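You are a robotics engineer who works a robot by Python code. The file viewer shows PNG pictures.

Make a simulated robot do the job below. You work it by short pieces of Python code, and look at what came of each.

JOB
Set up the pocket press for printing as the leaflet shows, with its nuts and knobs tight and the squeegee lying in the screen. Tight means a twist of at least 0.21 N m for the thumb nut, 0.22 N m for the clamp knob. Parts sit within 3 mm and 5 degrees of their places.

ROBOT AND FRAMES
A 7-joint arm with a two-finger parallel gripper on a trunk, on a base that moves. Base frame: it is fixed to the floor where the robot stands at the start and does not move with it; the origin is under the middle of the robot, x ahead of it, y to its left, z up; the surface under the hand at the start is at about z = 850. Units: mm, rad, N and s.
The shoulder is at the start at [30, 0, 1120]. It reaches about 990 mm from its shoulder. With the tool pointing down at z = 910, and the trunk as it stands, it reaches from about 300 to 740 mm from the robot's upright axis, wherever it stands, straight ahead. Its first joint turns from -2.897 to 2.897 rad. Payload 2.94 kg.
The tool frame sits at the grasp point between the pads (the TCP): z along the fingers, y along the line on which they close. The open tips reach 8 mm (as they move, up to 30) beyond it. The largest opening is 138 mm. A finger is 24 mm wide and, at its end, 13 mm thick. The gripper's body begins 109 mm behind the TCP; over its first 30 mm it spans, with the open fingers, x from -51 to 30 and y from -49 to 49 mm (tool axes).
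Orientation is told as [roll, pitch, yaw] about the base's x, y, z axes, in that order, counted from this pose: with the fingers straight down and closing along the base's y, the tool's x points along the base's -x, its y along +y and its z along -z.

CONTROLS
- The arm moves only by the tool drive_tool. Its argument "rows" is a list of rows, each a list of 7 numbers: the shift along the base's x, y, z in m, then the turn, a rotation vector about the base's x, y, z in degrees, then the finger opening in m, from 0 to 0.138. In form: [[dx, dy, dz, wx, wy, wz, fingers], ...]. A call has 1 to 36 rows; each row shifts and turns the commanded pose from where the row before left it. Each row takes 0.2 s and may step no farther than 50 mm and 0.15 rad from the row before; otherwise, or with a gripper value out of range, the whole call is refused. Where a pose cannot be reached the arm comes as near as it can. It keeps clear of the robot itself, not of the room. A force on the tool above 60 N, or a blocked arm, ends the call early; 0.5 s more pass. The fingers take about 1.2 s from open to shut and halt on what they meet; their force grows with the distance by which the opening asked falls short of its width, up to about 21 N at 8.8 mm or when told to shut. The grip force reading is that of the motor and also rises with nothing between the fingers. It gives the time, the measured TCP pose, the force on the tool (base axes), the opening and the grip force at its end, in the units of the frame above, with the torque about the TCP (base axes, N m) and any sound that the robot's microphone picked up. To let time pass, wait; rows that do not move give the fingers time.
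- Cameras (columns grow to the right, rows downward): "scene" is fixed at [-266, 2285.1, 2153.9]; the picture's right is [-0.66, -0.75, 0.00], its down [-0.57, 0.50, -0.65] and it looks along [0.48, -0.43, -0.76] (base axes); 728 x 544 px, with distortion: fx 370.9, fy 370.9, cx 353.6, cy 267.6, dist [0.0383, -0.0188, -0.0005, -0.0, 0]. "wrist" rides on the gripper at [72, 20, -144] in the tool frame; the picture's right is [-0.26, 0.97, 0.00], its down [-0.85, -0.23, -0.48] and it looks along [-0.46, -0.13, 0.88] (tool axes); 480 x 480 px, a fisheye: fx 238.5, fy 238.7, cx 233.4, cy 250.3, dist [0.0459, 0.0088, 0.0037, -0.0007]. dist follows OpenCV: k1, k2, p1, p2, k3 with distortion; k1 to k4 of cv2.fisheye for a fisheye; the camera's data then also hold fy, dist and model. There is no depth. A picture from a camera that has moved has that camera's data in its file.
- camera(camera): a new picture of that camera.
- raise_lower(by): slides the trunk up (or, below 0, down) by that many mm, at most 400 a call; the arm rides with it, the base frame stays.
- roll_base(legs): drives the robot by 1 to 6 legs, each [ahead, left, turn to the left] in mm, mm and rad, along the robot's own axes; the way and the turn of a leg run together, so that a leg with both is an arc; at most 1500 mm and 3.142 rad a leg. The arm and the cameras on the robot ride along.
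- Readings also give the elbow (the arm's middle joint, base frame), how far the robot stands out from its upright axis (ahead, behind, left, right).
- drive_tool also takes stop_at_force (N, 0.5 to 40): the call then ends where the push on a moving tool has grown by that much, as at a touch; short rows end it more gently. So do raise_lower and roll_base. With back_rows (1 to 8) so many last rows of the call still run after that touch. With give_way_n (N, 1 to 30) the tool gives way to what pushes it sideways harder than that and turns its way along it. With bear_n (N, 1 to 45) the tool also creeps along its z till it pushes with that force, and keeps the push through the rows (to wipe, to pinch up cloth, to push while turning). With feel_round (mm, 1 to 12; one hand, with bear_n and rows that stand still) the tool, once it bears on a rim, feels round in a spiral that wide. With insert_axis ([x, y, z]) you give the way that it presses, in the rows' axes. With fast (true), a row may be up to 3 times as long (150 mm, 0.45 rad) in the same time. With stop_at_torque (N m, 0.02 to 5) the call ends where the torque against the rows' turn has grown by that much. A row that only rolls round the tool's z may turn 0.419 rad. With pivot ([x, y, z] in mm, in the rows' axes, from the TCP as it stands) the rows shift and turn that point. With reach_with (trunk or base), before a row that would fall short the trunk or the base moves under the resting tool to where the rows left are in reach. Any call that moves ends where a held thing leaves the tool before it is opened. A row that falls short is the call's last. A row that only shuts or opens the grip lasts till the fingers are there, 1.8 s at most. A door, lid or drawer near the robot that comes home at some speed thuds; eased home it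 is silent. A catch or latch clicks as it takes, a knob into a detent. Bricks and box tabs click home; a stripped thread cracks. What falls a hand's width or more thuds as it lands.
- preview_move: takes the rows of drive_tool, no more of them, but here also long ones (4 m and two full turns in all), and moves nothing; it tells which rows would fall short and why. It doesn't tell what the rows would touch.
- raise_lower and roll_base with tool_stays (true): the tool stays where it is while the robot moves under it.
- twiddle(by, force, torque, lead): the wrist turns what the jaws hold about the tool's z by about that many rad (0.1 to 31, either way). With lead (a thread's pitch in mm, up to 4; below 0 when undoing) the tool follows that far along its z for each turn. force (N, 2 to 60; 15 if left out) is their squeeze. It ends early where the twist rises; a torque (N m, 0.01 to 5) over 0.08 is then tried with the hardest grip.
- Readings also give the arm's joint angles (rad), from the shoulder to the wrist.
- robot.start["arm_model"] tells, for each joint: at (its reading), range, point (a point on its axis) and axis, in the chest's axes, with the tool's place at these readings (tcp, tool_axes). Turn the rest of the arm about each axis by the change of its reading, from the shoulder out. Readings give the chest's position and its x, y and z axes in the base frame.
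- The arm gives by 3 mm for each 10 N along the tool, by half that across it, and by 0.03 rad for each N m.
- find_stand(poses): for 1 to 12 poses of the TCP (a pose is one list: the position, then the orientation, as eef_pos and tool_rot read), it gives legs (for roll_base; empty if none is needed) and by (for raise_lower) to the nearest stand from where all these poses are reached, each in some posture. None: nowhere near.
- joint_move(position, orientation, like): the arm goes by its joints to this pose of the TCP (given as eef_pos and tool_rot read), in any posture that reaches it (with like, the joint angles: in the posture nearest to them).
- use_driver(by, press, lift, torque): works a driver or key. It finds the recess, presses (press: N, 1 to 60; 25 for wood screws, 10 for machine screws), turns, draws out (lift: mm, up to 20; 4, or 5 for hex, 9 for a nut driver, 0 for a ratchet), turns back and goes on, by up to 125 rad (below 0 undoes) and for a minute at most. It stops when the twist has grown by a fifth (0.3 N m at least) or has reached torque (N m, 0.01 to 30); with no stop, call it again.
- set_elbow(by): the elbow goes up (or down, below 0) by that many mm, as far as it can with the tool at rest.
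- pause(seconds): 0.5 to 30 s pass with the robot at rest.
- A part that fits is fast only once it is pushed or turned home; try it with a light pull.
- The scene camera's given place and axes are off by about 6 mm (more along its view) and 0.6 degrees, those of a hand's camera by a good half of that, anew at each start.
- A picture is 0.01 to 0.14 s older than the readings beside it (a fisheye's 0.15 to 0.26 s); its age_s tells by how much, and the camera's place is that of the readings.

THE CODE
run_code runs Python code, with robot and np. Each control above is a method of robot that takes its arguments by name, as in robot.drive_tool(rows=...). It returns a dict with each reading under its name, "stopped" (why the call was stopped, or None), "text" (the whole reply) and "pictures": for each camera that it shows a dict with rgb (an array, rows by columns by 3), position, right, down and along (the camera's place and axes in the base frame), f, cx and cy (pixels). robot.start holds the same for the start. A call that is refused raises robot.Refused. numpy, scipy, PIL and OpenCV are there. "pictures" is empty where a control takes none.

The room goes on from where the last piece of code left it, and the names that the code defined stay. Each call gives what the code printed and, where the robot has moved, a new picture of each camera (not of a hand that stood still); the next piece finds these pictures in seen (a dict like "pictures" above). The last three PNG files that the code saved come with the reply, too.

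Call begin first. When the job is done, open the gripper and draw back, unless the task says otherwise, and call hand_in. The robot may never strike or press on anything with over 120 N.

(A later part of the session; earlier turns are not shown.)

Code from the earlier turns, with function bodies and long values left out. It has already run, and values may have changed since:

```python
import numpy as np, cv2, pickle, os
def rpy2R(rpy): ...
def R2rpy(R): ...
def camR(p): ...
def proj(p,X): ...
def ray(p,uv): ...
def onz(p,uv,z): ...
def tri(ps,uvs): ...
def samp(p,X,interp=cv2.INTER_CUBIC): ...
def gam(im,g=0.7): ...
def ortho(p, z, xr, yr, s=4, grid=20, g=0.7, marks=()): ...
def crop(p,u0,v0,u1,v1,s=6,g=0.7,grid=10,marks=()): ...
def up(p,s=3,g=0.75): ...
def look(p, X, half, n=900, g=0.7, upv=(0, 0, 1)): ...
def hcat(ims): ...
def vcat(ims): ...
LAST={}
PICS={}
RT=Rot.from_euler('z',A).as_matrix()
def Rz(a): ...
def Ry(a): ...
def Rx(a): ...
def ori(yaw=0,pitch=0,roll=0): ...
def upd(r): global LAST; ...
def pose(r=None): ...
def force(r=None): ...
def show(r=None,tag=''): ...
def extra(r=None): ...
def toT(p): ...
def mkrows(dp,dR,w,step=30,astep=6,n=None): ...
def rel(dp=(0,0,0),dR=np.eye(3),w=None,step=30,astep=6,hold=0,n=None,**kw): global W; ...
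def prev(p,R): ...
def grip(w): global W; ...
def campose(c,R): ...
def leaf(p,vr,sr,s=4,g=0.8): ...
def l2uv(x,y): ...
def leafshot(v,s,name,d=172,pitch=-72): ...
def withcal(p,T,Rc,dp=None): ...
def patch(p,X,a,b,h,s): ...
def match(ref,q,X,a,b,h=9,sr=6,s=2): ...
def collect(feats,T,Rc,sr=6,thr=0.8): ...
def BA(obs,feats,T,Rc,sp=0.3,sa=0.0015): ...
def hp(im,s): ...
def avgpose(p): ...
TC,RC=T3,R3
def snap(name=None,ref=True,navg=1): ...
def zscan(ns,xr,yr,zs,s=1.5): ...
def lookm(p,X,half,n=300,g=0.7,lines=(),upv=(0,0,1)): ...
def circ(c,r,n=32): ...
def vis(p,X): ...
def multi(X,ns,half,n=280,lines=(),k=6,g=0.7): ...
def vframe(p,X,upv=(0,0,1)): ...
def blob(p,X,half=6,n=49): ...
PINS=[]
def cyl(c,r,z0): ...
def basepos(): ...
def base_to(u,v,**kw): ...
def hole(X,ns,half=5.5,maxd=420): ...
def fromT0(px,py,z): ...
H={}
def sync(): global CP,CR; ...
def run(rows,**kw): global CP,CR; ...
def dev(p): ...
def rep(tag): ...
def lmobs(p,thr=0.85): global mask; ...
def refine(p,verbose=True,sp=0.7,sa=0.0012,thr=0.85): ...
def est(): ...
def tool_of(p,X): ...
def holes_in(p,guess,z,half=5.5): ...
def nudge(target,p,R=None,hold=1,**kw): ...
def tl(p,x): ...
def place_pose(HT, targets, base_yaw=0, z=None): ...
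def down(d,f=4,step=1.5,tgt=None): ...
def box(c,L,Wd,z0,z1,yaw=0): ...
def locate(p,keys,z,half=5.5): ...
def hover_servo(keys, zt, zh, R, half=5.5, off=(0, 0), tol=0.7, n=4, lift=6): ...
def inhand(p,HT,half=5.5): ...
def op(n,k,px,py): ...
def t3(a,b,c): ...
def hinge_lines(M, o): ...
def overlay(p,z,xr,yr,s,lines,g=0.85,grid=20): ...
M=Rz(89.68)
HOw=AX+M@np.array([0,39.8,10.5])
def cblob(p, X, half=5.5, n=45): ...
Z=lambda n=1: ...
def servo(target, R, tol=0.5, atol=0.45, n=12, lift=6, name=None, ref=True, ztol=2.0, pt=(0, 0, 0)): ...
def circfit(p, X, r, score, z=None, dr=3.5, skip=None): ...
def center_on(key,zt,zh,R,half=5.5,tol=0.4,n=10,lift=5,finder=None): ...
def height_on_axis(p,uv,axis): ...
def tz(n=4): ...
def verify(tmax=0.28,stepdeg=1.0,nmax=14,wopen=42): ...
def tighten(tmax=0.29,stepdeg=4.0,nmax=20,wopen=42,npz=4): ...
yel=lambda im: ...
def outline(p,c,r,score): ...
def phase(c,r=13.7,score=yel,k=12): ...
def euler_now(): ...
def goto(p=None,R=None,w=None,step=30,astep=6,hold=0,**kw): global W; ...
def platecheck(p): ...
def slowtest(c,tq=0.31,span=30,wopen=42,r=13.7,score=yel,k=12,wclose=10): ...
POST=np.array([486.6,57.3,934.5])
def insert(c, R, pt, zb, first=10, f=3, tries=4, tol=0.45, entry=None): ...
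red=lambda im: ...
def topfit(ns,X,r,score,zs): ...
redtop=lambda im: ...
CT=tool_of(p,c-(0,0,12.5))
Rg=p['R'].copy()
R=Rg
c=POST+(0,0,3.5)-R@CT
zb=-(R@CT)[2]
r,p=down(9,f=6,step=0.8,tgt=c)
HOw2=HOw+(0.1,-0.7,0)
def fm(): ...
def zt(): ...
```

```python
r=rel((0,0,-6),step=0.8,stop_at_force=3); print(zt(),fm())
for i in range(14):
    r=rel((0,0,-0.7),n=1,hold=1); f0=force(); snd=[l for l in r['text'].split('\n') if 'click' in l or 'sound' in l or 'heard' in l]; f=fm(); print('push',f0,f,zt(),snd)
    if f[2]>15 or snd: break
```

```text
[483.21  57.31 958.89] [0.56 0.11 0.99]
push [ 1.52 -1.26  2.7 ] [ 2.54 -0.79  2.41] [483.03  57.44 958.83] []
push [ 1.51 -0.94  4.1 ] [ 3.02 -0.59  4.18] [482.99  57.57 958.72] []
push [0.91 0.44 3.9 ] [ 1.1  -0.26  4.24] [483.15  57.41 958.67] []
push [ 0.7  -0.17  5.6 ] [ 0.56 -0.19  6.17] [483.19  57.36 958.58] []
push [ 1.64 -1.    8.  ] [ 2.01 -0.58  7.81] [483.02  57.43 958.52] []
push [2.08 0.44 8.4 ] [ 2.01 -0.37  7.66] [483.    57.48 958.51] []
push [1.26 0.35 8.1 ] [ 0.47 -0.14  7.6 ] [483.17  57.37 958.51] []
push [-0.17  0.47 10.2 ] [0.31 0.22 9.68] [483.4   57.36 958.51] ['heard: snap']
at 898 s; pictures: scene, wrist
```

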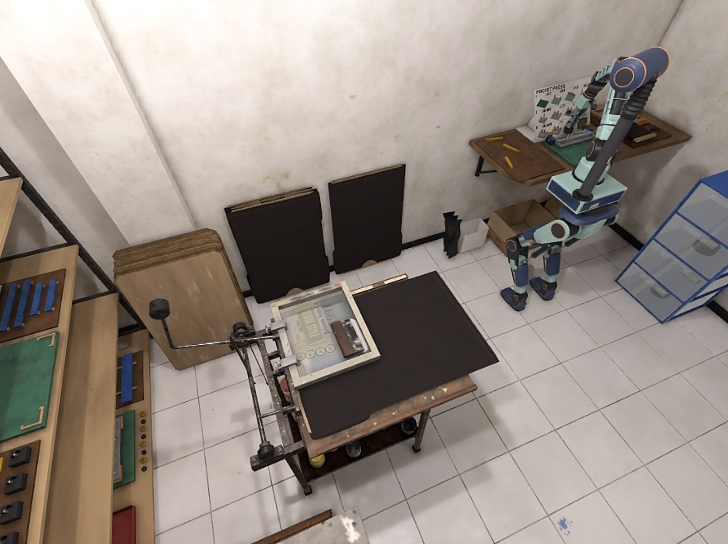

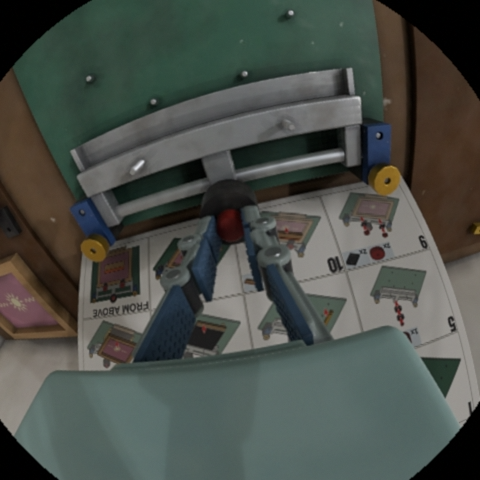

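```python
def sounds(r=None): return [l for l in (r or LAST)['text'].split('\n') if 'heard' in l]
for i in range(12):
    r=rel((0,0,0.8),n=1,hold=1); s_=sounds(r); f=fm(); print('up',f,zt(),s_)
    if f[2]<-2.5: break
rel((0,0,-1),n=1,hold=1); grip(38); goto((None,None,1005),step=10,hold=2); p=snap('R6')
overlay(p,898.7,(370,530),(-120,240),4,hinge_lines(M,HOw2)).save('a.png')
```

```text
up [ 1.83 -0.8   7.7 ] [483.29  57.38 958.63] []
up [0.6  0.21 6.09] [483.42  57.35 958.74] []
up [2.4  0.53 6.03] [483.31  57.3  958.78] []
up [0.92 0.06 5.8 ] [483.4   57.34 958.75] []
up [1.16 0.27 4.69] [483.48  57.35 958.88] []
up [1.55 0.29 3.42] [483.7   57.36 959.4 ] []
up [ 2.78 -1.06  2.34] [483.58  57.44 959.42] []
up [ 2.5  -1.03  2.48] [483.56  57.41 959.42] []
up [ 0.52  0.12 -2.11] [483.74  57.4  959.48] []
up [ 1.68 -0.67 -2.35] [483.42  57.38 959.66] []
up [ 0.26  2.07 -4.51] [483.26  57.26 959.93] []
  refine n= [53  3  4] [ 0.62 -0.26 -0.57] [-0.02 -0.02  0.01] med px [0.1, 0.11, 0.2]
at 915 s; pictures: scene, wrist, a.png
```

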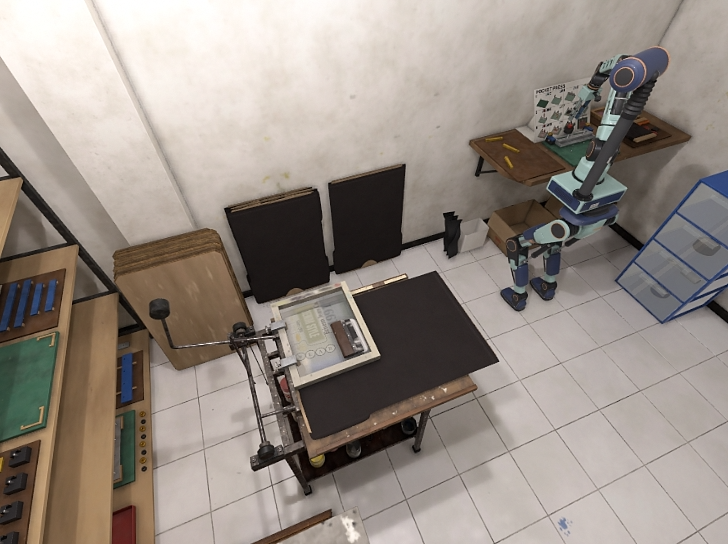

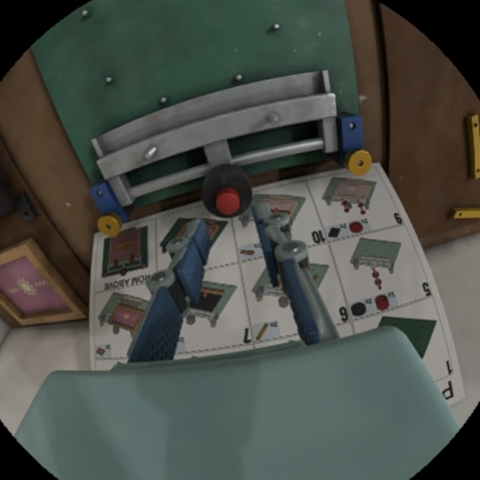

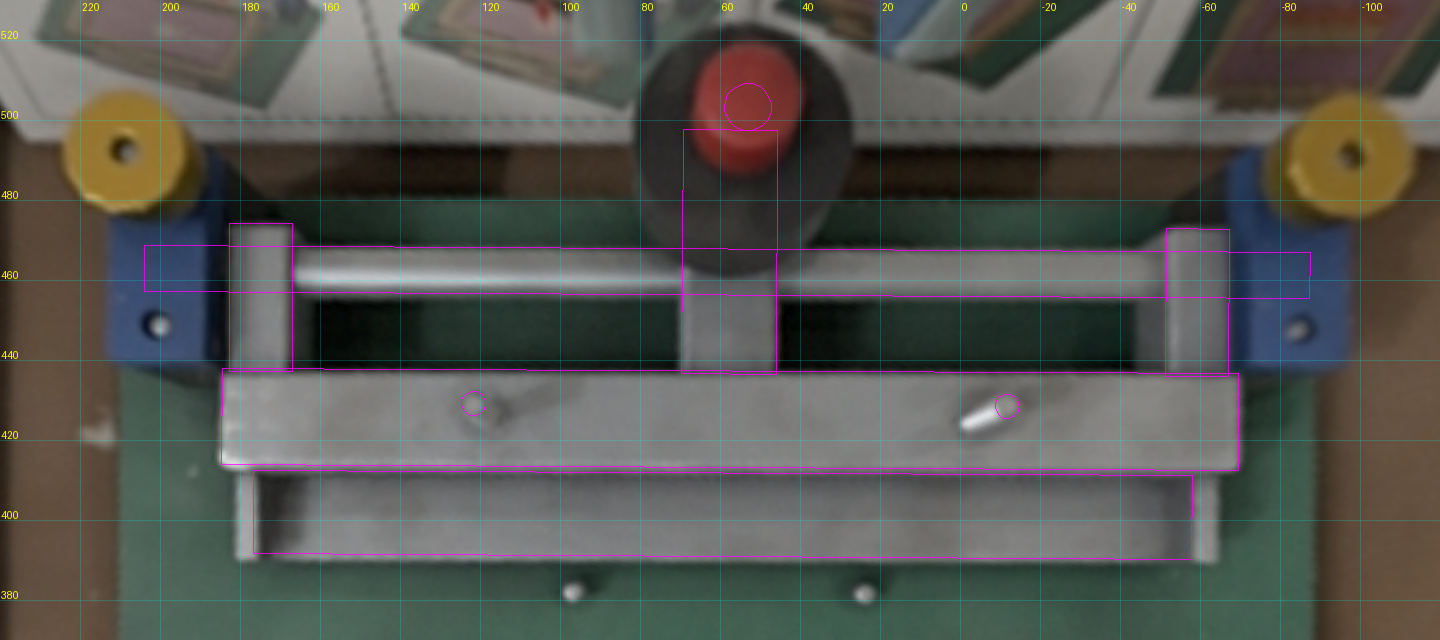

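```python
goto((420,350,1005),ori(0),w=110); goto((400,370,890),step=15,hold=1)
r=rel((0,0,-20),step=1.5,stop_at_force=3); p=snap(); show(); print('ext at 110',p['tcp'][2]-860)
goto((None,None,950),step=15); goto((560,470,950),ori(-11),w=126); goto((626,478,925),step=8,hold=2,stop_at_force=5); p=snap('Y0',ref=False)
h,c,yaw=locate(p,['barA1','barA2'],872); print(h,c,yaw,p['tcp'])
overlay(p,872,(590,680),(400,560),8,box(c,110,16,860,872,yaw)+[circ(x,3.2) for x in h],grid=10).save('a.png')
```

```text
refine: too few 3
 t 922.4 pos [399.2 370.4 879.9] rpy [ 0.3  0.2 -0.1] F [0.2 1.1 1. ] T [-0.09 -0.01 -0.02] w 109.6 gf 0.1 stop stopped in row 10: the force on the tool changed by as much as was asked; the commanded pose now lies on the row's line, as far along as the tool got
   | joints allow a turn about the tool's z of: [4.014, -4.014]
   | stopped in row 10: the force on the tool changed by as much as was asked; the commanded pose now lies on the row's line, as far along as the tool got
ext at 110 19.586381833757855
[array([639.69, 516.39, 872.  ]), array([624.52, 438.03, 872.  ])] [632.1  477.21 872.  ] 79.04605473125368 [626.9  475.98 924.95]
at 929 s; pictures: scene, wrist, a.png
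```

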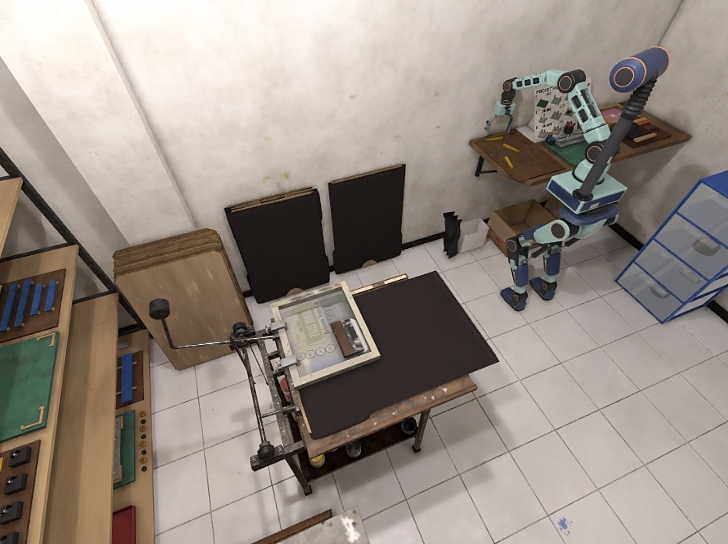

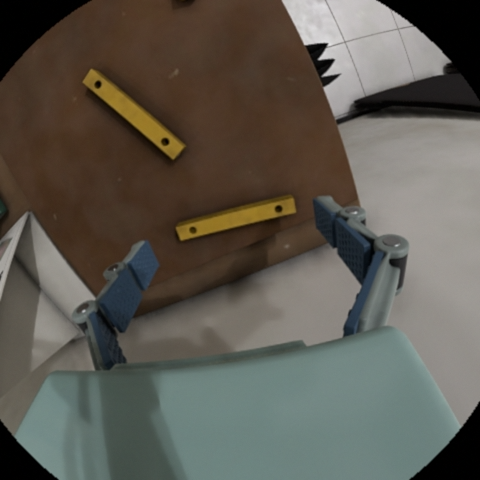

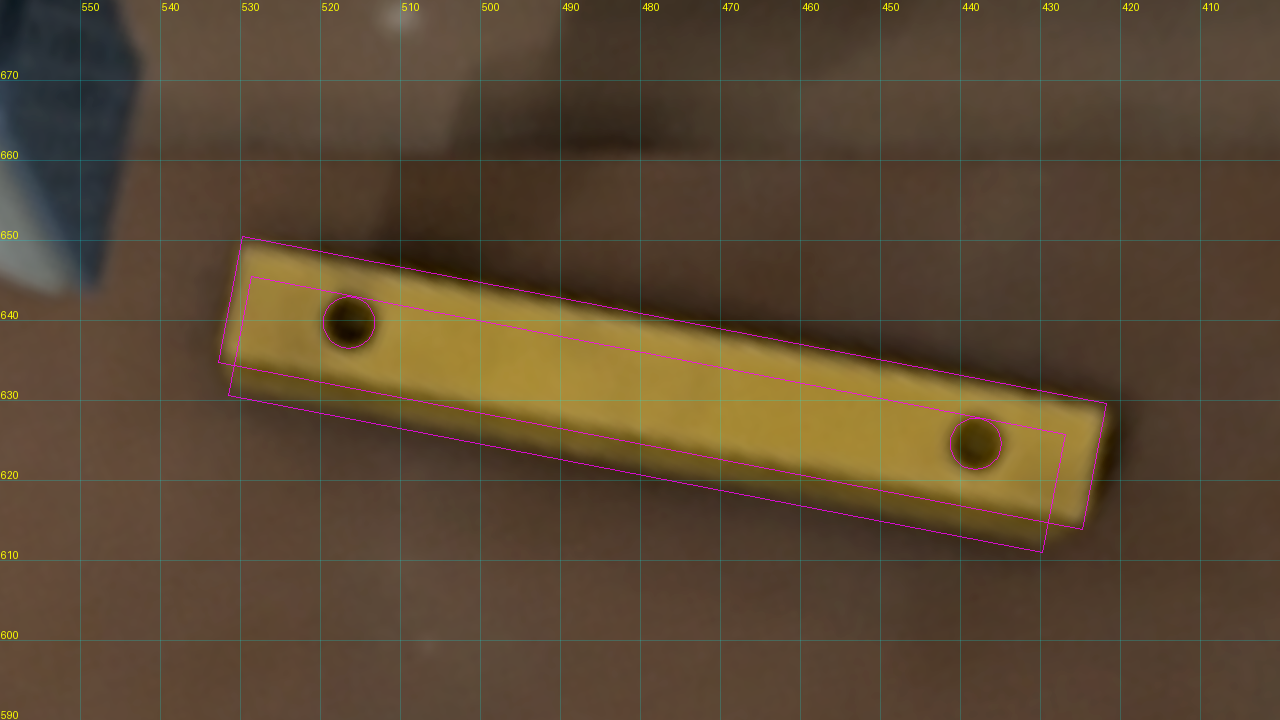

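```python
Rb=ori(yaw-90); off=Rz(yaw-90)@np.array([-5,0,0])
r=nudge((c[0]+off[0],c[1]+off[1],897),p,Rb,step=5,stop_at_force=4); assert not r['stopped']
p,h=hover_servo(['barA1','barA2'],872,895,Rb,off=off[:2],tol=1.0,n=3)
r=rel((0,0,882.3-p['tcp'][2]),step=4,stop_at_force=4); show(); assert not r['stopped']
grip(98); show(); p=snap('Y1',ref=False); h,c,yaw=locate(p,['barA1','barA2'],872); HT=[tool_of(p,x) for x in h]; print(HT,p['tcp'])
rel((0,0,15),step=5); goto((580,470,950),step=15); goto((400,350,1000),ori(0),step=25,hold=1); show(); p=est(); print(inhand(p,HT))
zb=HT[0][2]+12
c,R=place_pose(HT,[PINS[0],PINS[1]],0,876+3.5+zb); print(c,np.degrees(R2rpy(R)))
goto((c[0]-15,c[1],1000),R); goto(c+(-8,0,20),R,step=15); goto(c,R,step=5,hold=2,stop_at_force=4); show()
p=snap('Y2'); print(inhand(p,HT),p['tcp'])
```

```text
hover 0 err [-0.66 -0.2  -2.06] c [631.99 478.1  872.  ] yaw 79.00581615169722
 t 932.1 pos [629.6 479.1 880.3] rpy [  0.1   0.1 -10.9] F [-0.5  0.   0.3] T [-0.02 -0.01 -0.05] w 125.7 gf 0.0 stop None
   | joints allow a turn about the tool's z of: [3.142, -3.84]
 t 932.6 pos [627.4 480.1 879.5] rpy [  0.1   0.1 -10.9] F [-0.4 -1.   0.3] T [ 0.02  0.01 -0.01] w 110.2 gf 21.6 stop None
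   | mean force: [-0.41, -0.16, -0.25]
   | joints allow a turn about the tool's z of: [3.142, -3.84]
[array([-5.91, 40.24,  8.2 ]), array([ -5.54, -39.12,   8.17])] [626.85 479.39 880.19]
 t 937.5 pos [398.  347.8 997.1] rpy [-0.1  0.1 -0.1] F [0.2 0.2 0.3] T [0.01 0.03 0.01] w 110.2 gf 21.2 stop None
   | joints allow a turn about the tool's z of: [3.142, -2.967]
[array([-6.  , 40.26,  8.2 ]), array([ -5.54, -38.81,   8.17])]
[374.66  58.05 899.7 ] [0.   0.   0.02]
 t 943.1 pos [375.7  56.5 898. ] rpy [-0.1 -0.1 -0.1] F [0.4 0.4 0.2] T [ 0.01  0.   -0.03] w 110.2 gf 20.6 stop None
   | mean force: [-0.36, 0.47, -0.05]
   | joints allow a turn about the tool's z of: [4.538, -3.142]
  refine n= [0 5 4] [-0.34  0.05  0.06] [-0.   -0.01 -0.02] med px [0.06, 0.31]
[array([-5.62, 40.23,  8.2 ]), array([ -5.5 , -38.89,   8.17])] [374.84  56.8  898.3 ]
at 943 s; pictures: scene, wrist
```

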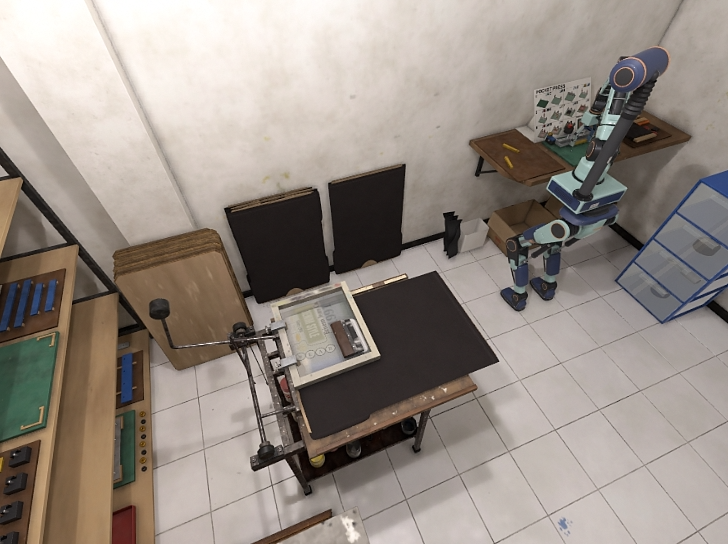

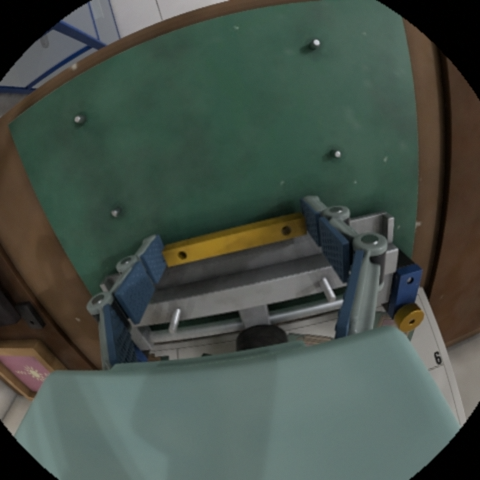

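```python
USEPINS=[2,3,4,5]
HT=[TC+(x-TC)*1.005 for x in HT]; print(HT); zb=HT[0][2]+12
c,R=place_pose(HT,[PINS[0],PINS[1]],0,876+3.5+zb); print(c)
ok,p=insert(c,R,(HT[0]+HT[1])/2+(0,0,12),zb,first=8,tries=3)
if ok: r,p=down(9,f=6,step=1,tgt=c); print('bar bottom',p['tcp'][2]-zb)
show()
```

```text
[array([-6.29, 40.33,  8.97]), array([ -5.91, -39.43,   8.95])]
[374.29  58.16 900.47]
  refine n= [0 5 4] [-0.34  0.03  0.02] [ 0.   -0.01 -0.03] med px [0.08, 0.28]
  servo -0.6,1.4 | -0.4,0.2  final [-0.4   0.19  0.4 ] ang [-0.02  0.03  0.12]
down 8 -> tcp [374.63  58.65 892.63] lat err [-0.35 -0.49] F [-0.81 -1.57  0.8 ]  []
  bottom at 871.7
down 9 -> tcp [374.31  58.56 887.54] lat err [-0.03 -0.4 ] F [-0.27  0.75  1.3 ] STOP []
bar bottom 866.5644839490969
 t 948.1 pos [374.5  58.2 887.5] rpy [-0.1  0.1 -0.1] F [-0.3  0.8  1.3] T [-0.07  0.03  0.02] w 110.2 gf 20.9 stop stopped in row 8: the force on the tool changed by as much as was asked; the commanded pose now lies on the row's line, as far along as the tool got
   | joints allow a turn about the tool's z of: [4.538, -3.142]
   | stopped in row 8: the force on the tool changed by as much as was asked; the commanded pose now lies on the row's line, as far along as the tool got
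at 948 s; pictures: scene, wrist
```

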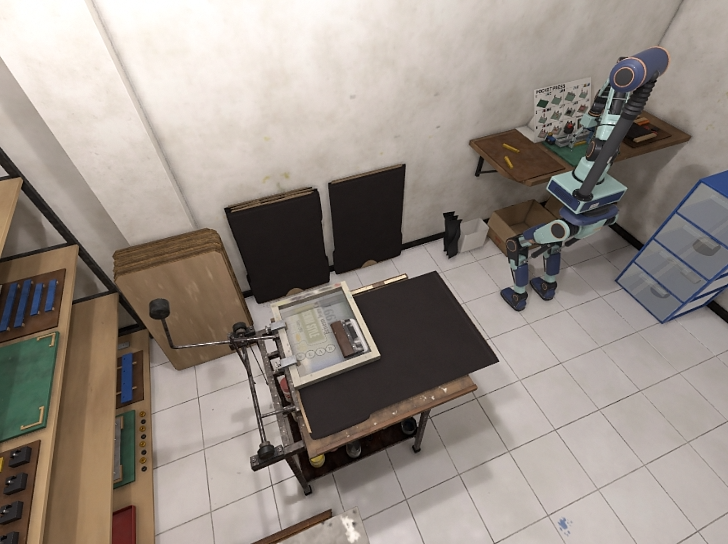

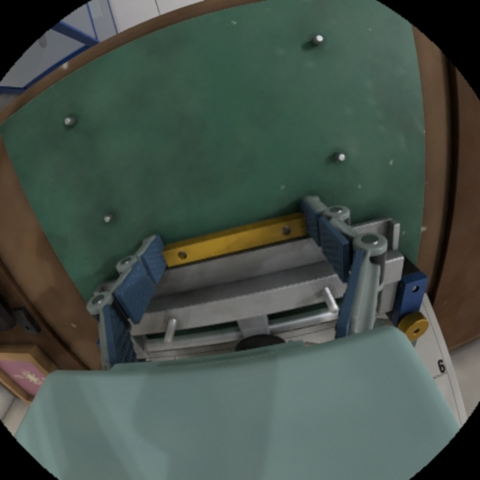

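```python
def press(fmax=15,st=0.8,n=16):
    log=[]; snd=[]
    for i in range(n):
        r=rel((0,0,-st),n=1,hold=1); snd+=sounds(r); f=fm(); snd+=sounds(); log.append('%.1f@%.1f'%(f[2],zt()[2]))
        if f[2]>fmax or snd: break
    print('  press',' '.join(log),snd); return snd,(i+1)*st
snd,d=press(); rel((0,0,d*0.8),step=2,hold=1); print(fm(),zt())
```

```text
press 2.6@887.5 2.9@887.5 7.1@887.5 9.6@887.4 9.3@887.5 11.6@887.5 13.3@887.4 15.0@887.3 15.0@887.3 []
[-2.49 -0.84  4.51] [374.79  57.71 887.25]
at 962 s; pictures: scene, wrist
```

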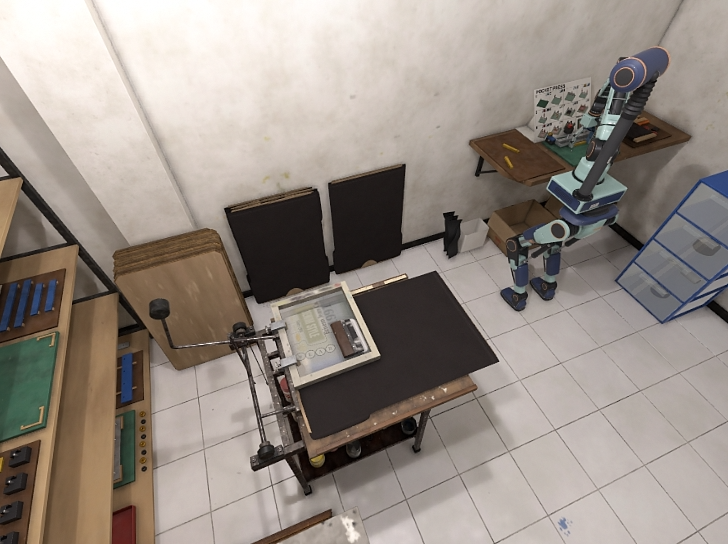

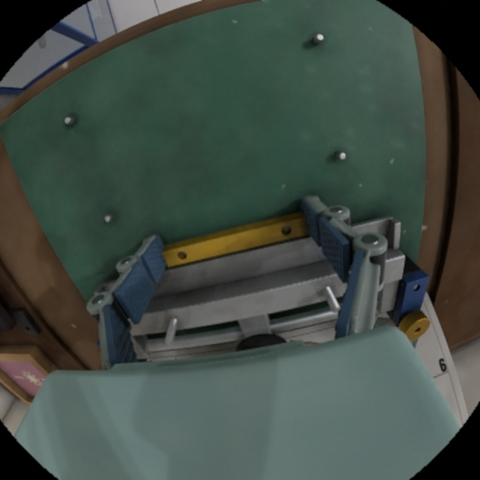

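```python
for i in range(6):
    r=rel((0,0,0.9),n=1,hold=1); s_=sounds(r); f=fm(); p=refine(snap(ref=False),verbose=False); print('up',f,p['tcp'],s_,inhand(p,HT)[0])
    if f[2]<-2.5 or p['tcp'][2]>889.5: break
```

```text
up [-1.39 -0.71  2.68] [374.69  58.54 887.35] [] [-8.44 40.92  8.98]
up [-0.38 -0.32 -0.05] [374.69  58.61 887.38] [] [-8.72 40.89  8.98]
up [-2.27  0.96 -0.48] [374.77  58.33 888.64] [] [-6.57 40.23  8.97]
up [-1.73 -1.56 -0.56] [374.76  58.7  890.65] [] [-6.13 40.23  8.97]
at 967 s; pictures: scene, wrist
```

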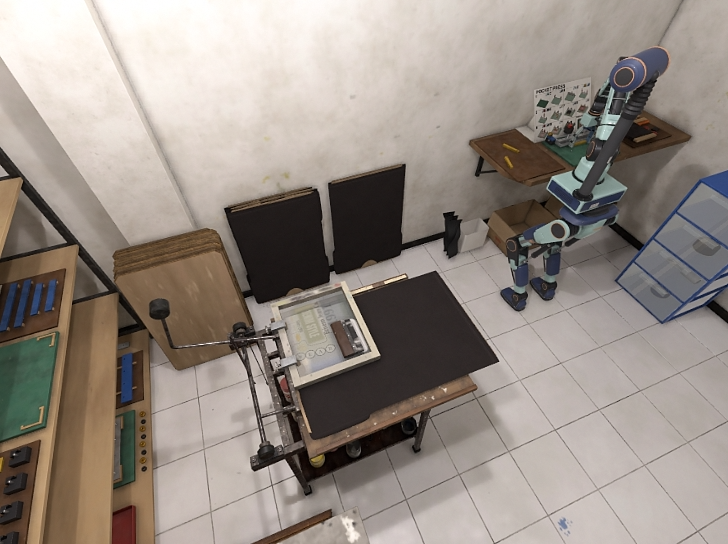

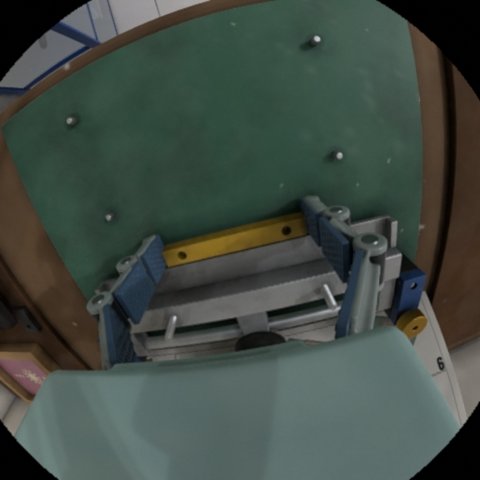

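```python
r,p=down(7,f=5,step=1); grip(124); goto((None,None,925),step=10); grip(2); rel(hold=2)
goto((375,58.5,914),step=5,hold=1)
r,p=down(12,f=4,step=1.2); print('tip at',p['tcp'][2]-29.3)
snd,d=press(28,1.5,12); rel((0,0,d+15),step=4,hold=1)
goto((370,58,960),w=40,hold=3); p=snap('Y3')
cB=(PINS[0]+PINS[1])/2
overlay(p,878,(350,410),(-10,130),9,box(cB,110,15,866,878,89.7)+[circ(PINS[i],3) for i in (0,1)],grid=10).save('a.png')
```

```text
down 7 -> tcp [374.62  58.16 887.29]  F [-0.2   0.25  1.1 ] STOP []
down 12 -> tcp [374.01  59.38 904.38]  F [-0.8   0.45  1.  ] STOP []
tip at 875.0833517932161
  press 4.5@904.4 6.8@904.4 11.3@904.3 13.1@904.3 15.3@904.3 19.6@904.2 23.9@904.3 28.5@904.3 []
  refine n= [6 5 4] [ 0.62  0.53 -0.03] [-0.03 -0.01 -0.04] med px [0.08, 0.07, 0.23]
at 989 s; pictures: scene, wrist, a.png
```

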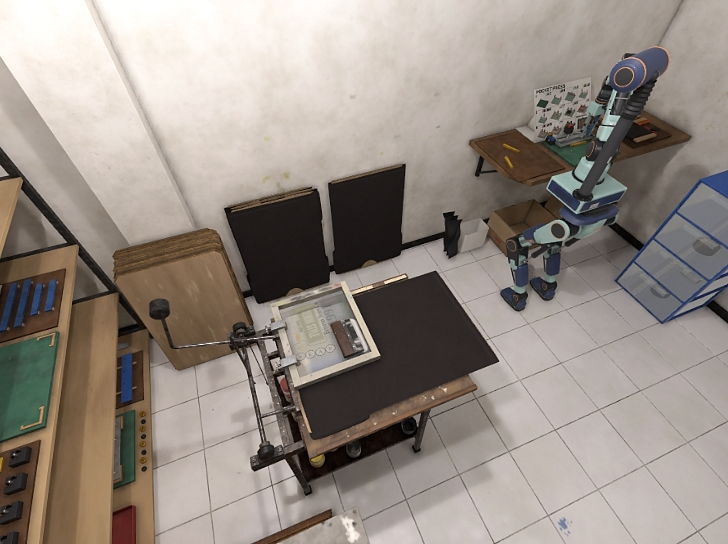

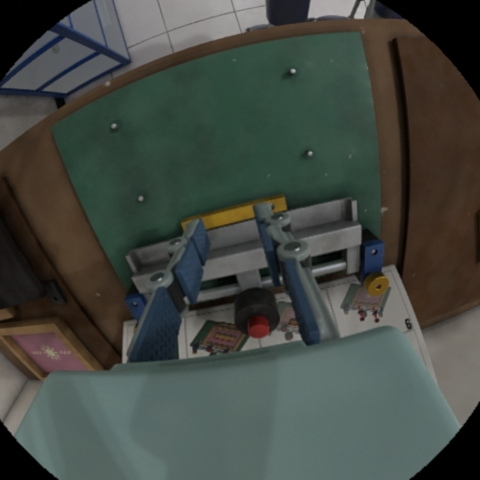

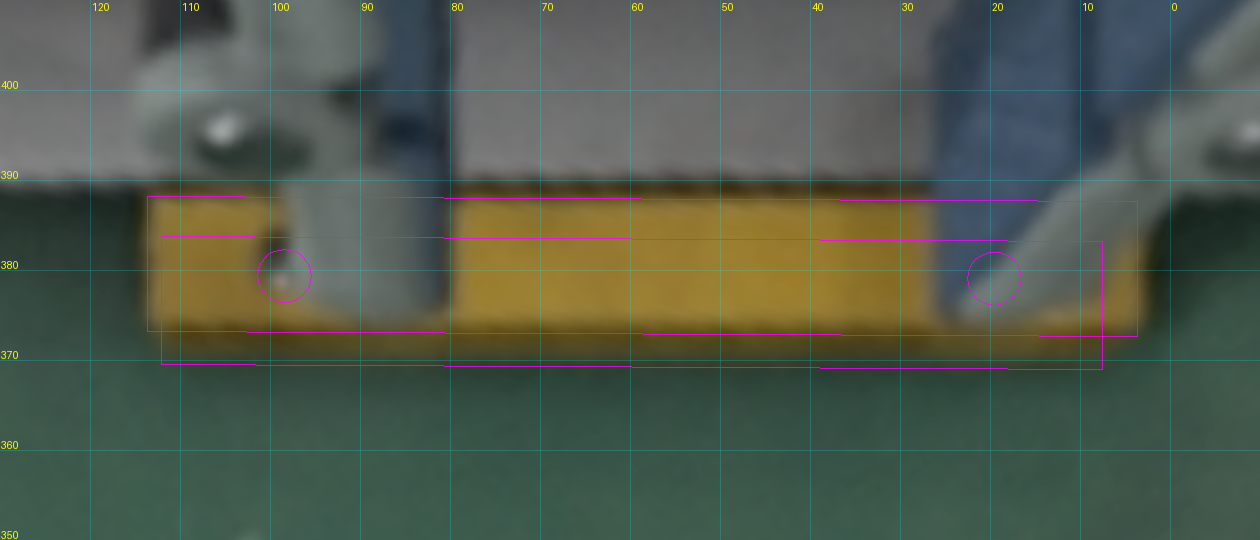

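```python
def pick_bar(key,tyaw):
    ks=[key+'1',key+'2']; c=(H[ks[0]]+H[ks[1]])/2; Rb=ori(tyaw)
    goto((c[0],c[1],980),Rb,w=126); goto((None,None,915),step=12,hold=2)
    p=est(); h,c,yaw=locate(p,ks,872)
    r=nudge((c[0],c[1],897),p,Rb,step=5,stop_at_force=4); assert not r['stopped']
    p,h=hover_servo(ks,872,895,Rb,tol=1.2,n=3)
    r=rel((0,0,882.8-p['tcp'][2]),step=4,stop_at_force=4); assert not r['stopped']
    grip(98); show(); p=est(); h,c,yaw=locate(p,ks,872); HT=[tool_of(p,x) for x in h]; s=80/np.linalg.norm(HT[0]-HT[1]); print(HT,p['tcp'],s)
    HT=[TC+(x-TC)*(1+(s-1)*0.6) for x in HT]
    rel((0,0,15),step=5); goto((None,None,990),step=20,hold=1); p=est(); print(inhand(p,HT)); return HT
def place_bar(HT,pins,tyaw):
    zb=HT[0][2]+12; R=ori(tyaw)
    if (R@(HT[0]-HT[1]))@(pins[0]-pins[1])<0: pins=pins[::-1]
    c,R=place_pose(HT,pins,tyaw,876+3.5+zb); print(c,np.degrees(R2rpy(R)))
    goto((c[0],c[1],990),R); goto(c+(0,0,15),R,step=15); goto(c,R,step=5,hold=2,stop_at_force=4); show()
    ok,p=insert(c,R,(HT[0]+HT[1])/2+(0,0,12),zb,first=8,tries=3)
    if ok: r,p=down(9,f=8,step=1,tgt=c); print('bar bottom',p['tcp'][2]-zb)
    show(); return ok,p
goto((400,300,1010))
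HT=pick_bar('barB',-70.4); USEPINS=[2,3]
ok,p=place_bar(HT,[PINS[4],PINS[5]],-90); print(LAST['joint angles'])
```

```text
hover 0 err [-0.03  0.08 -3.88] c [507.1  444.24 872.  ] yaw 19.60348748385729
 t 999.7 pos [508.5 444.3 882.6] rpy [  0.1  -0.2 -70.6] F [ 0.7 -0.3  0.8] T [ 0.02  0.02 -0.01] w 110.2 gf 20.7 stop None
   | mean force: [-0.04, -0.25, 0.21]
   | joints allow a turn about the tool's z of: [2.443, -5.236]
[array([-0.15, 40.  , 10.85]), array([ -0.02, -39.83,  10.77])] [508.2  443.79 882.81] 1.002129700612504
[array([-0.36, 40.1 , 11.05]), array([ -0.09, -39.92,  10.97])]
[296.39 -29.4  902.55] [  0.     0.   -90.18]
 t 1008.8 pos [297.3 -30.4 903. ] rpy [ -0.2  -0.1 -89.8] F [ 0.6 -0.5 -1.2] T [ 0.03 -0.04  0.03] w 110.2 gf 20.8 stop None
   | mean force: [0.27, -0.04, -0.51]
   | joints allow a turn about the tool's z of: [3.142, -4.363]
  refine n= [2 2 0] [-0.21  0.17 -0.39] [ 0.01  0.03 -0.06] med px [0.03, 0.05]
  servo -0.6,0.7 | 0.3,-0.6 | 0.6,0.3 | 0.8,-0.3 | -0.4,0.1  final [-0.36  0.1  -0.09] ang [-0.06 -0.18  0.16]
down 8 -> tcp [296.07 -29.59 894.26] lat err [0.32 0.2 ] F [-0.13  0.06  0.2 ]  []
  bottom at 871.2
down 9 -> tcp [296.37 -29.01 889.72] lat err [ 0.02 -0.38] F [-0.01  0.32  0.3 ] STOP []
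bar bottom 866.6682001122642
 t 1018.0 pos [297.7 -29.1 889.1] rpy [  0.   -0.1 -89.8] F [-0.   0.3  0.3] T [-0.05 -0.01  0.02] w 110.2 gf 21.0 stop stopped in row 9: the force on the tool changed by as much as was asked; the commanded pose now lies on the row's line, as far along as the tool got
   | joints allow a turn about the tool's z of: [3.142, -4.363]
   | stopped in row 9: the force on the tool changed by as much as was asked; the commanded pose now lies on the row's line, as far along as the tool got
[0.691, 0.651, -0.379, 1.77, 0.325, 0.78, 0.337]
at 1018 s; pictures: scene, wrist
```

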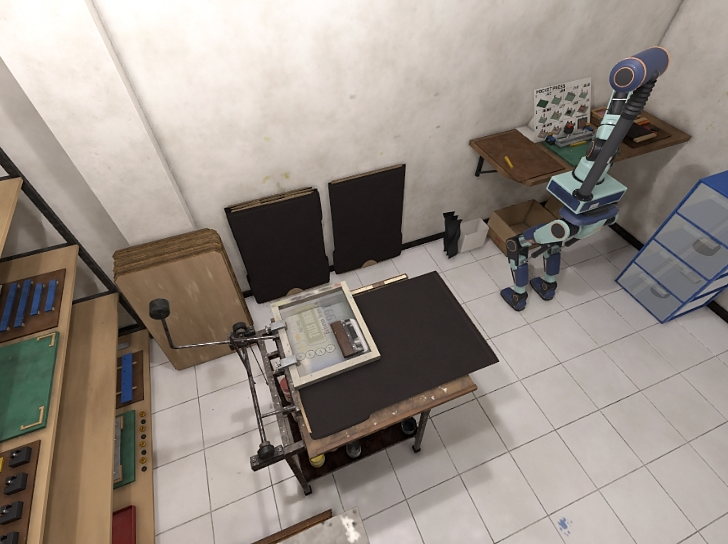

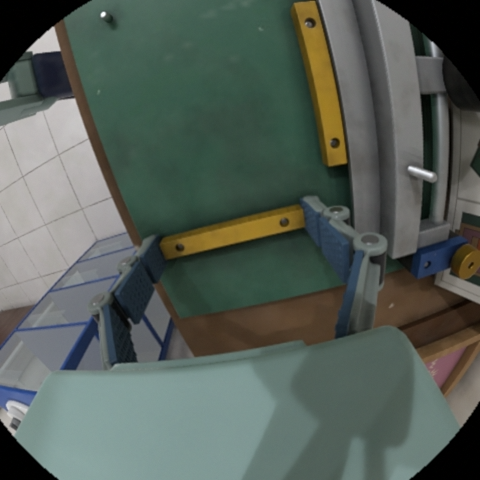

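```python
grip(124); goto((None,None,990),step=15); goto((400,250,1000),ori(0))
HT=pick_bar('barC',71.7); USEPINS=[]
goto((400,330,1000),ori(80))
ok,p=place_bar(HT,[PINS[2],PINS[3]],90); print(LAST['joint angles'])
```

```text
hover 0 err [ 1.01  0.27 -0.93] c [390.36 544.49 872.  ] yaw -18.356537852872396
 t 1031.9 pos [389.9 543.5 882.1] rpy [-0.2 -0.2 71.7] F [0.6 0.3 1.3] T [-0.02 -0.01  0.01] w 110.1 gf 21.1 stop None
   | mean force: [-0.27, 0.31, 0.39]
   | joints allow a turn about the tool's z of: [4.887, -3.142]
[array([ -0.28, -39.2 ,  10.28]), array([-0.66, 40.13,  9.97])] [389.42 543.42 882.12] 1.0084529568580358
[array([ -0.62, -39.53,  11.07]), array([-1.65, 40.44, 10.76])]
[297.64 146.85 902.57] [ 0.    0.   90.04]
 t 1041.4 pos [295.7 147.2 900.8] rpy [ 0.   0.2 89.9] F [ 0.6  0.7 -0.3] T [ 0.02 -0.02  0.03] w 110.1 gf 20.7 stop None
   | mean force: [0.46, -0.25, -0.09]
   | joints allow a turn about the tool's z of: [6.283, -1.745]
  refine n= [7 4 0] [ 0.12  0.17 -0.08] [-0.02  0.04  0.02] med px [0.06, 0.15]
  servo 1.1,0.1 | 0.2,1.6 | 0.7,-0.3 | 0.6,-1.4 | -1.2,-0.6 | -1.0,0.4 | -1.1,1.2 | -0.2,0.6 | -0.7,-0.4 | -0.3,0.8 | 0.8,0.4 | -1.1,-0.4 | -1.6,-0.1  final [-1.57 -0.11 -0.37] ang [-0.1  -0.12 -0.28]
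down 8 -> tcp [298.21 146.14 895.84] lat err [-0.57  0.7 ] F [-1.32  1.01  0.2 ]  []
  bottom at 872.8
down 9 -> tcp [298.05 146.36 889.61] lat err [-0.41  0.48] F [-0.55  0.33 -0.1 ] STOP []
bar bottom 866.5336722578361
 t 1060.9 pos [299.  146.6 889.5] rpy [-0.2  0.1 90.2] F [-0.5  0.3 -0.1] T [0.01 0.   0.02] w 110.1 gf 20.7 stop stopped in row 9: the force on the tool changed by as much as was asked; the commanded pose now lies on the row's line, as far along as the tool got
   | joints allow a turn about the tool's z of: [6.283, -1.745]
   | stopped in row 9: the force on the tool changed by as much as was asked; the commanded pose now lies on the row's line, as far along as the tool got
[0.719, 0.365, 0.01, 2.236, -0.002, 0.538, -2.279]
at 1061 s; pictures: scene, wrist
```

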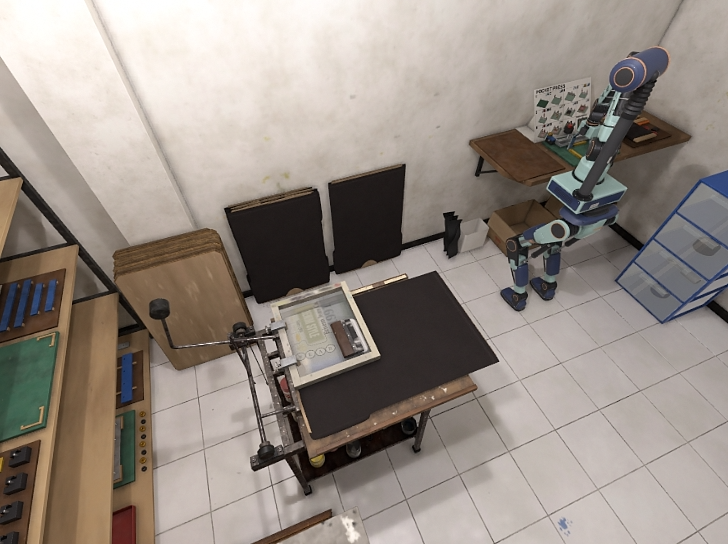

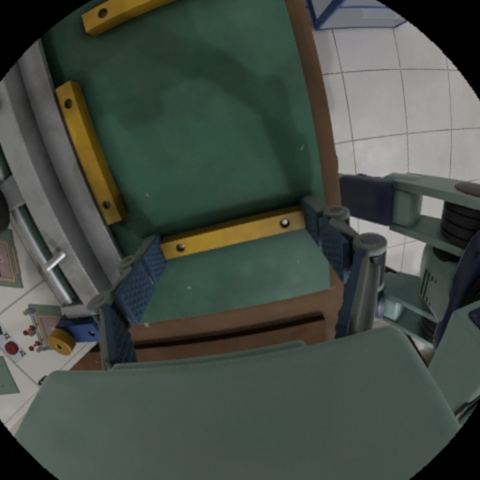

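```python
grip(124); goto((None,None,990),step=15); goto((400,200,1030),ori(0),w=138); goto((390,60,1000),hold=3); p=snap('Y4')
L=box(cB,110,15,866,878,89.7)+box((PINS[2]+PINS[3])/2,110,15,866,878,-0.25)+box((PINS[4]+PINS[5])/2,110,15,866,878,-0.25)
overlay(p,878,(205,420),(-120,240),4,L).save('a.png')
goto((400,300,1060)); base_to(-40,-30); sync()
goto((400,-380,1060),hold=3); show(); p=snap('U0'); print(LAST['joint angles'])
ortho(p,872,(200,720),(-620,-180),s=2.5).save('b.png')
```

```text
refine n= [34  5  0] [0.62 1.16 0.45] [ 0.17 -0.06 -0.02] med px [0.11, 0.08]
 t 1078.8 pos [ 377.7  -83.2 1060.3] rpy [ 0.1 -0.1  0.2] F [-0.4  0.5 -0.5] T [-0.   -0.02 -0.02] w 137.4 gf 0.0 stop stopped in leg 1: the robot was blocked (the scanner: something stands in the base's way); the commanded pose is now the measured one
   | stops so far: 1
   | stopped in leg 1: the robot was blocked (the scanner: something stands in the base's way); the commanded pose is now the measured one
base (array([-35.08,  -1.27]), 0.00599999999999995)
 t 1081.6 pos [ 398.7 -378.7 1059.2] rpy [ 0.1 -0.1  0.2] F [-0.1 -0.1  0.1] T [-0.02  0.02  0.01] w 137.4 gf 0.0 stop None
   | mean force: [0.06, -0.41, 0.12]
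   | joints allow a turn about the tool's z of: [4.363, -2.443]
   | stops so far: 1
  refine n= [27  0  0] [ 0.93 -1.44 -0.49] [ 0.1   0.07 -0.02] med px [0.18]
[0.653, 0.538, -0.164, 1.37, 0.091, 1.243, -0.82]
at 1082 s; pictures: scene, wrist, a.png, b.png
```

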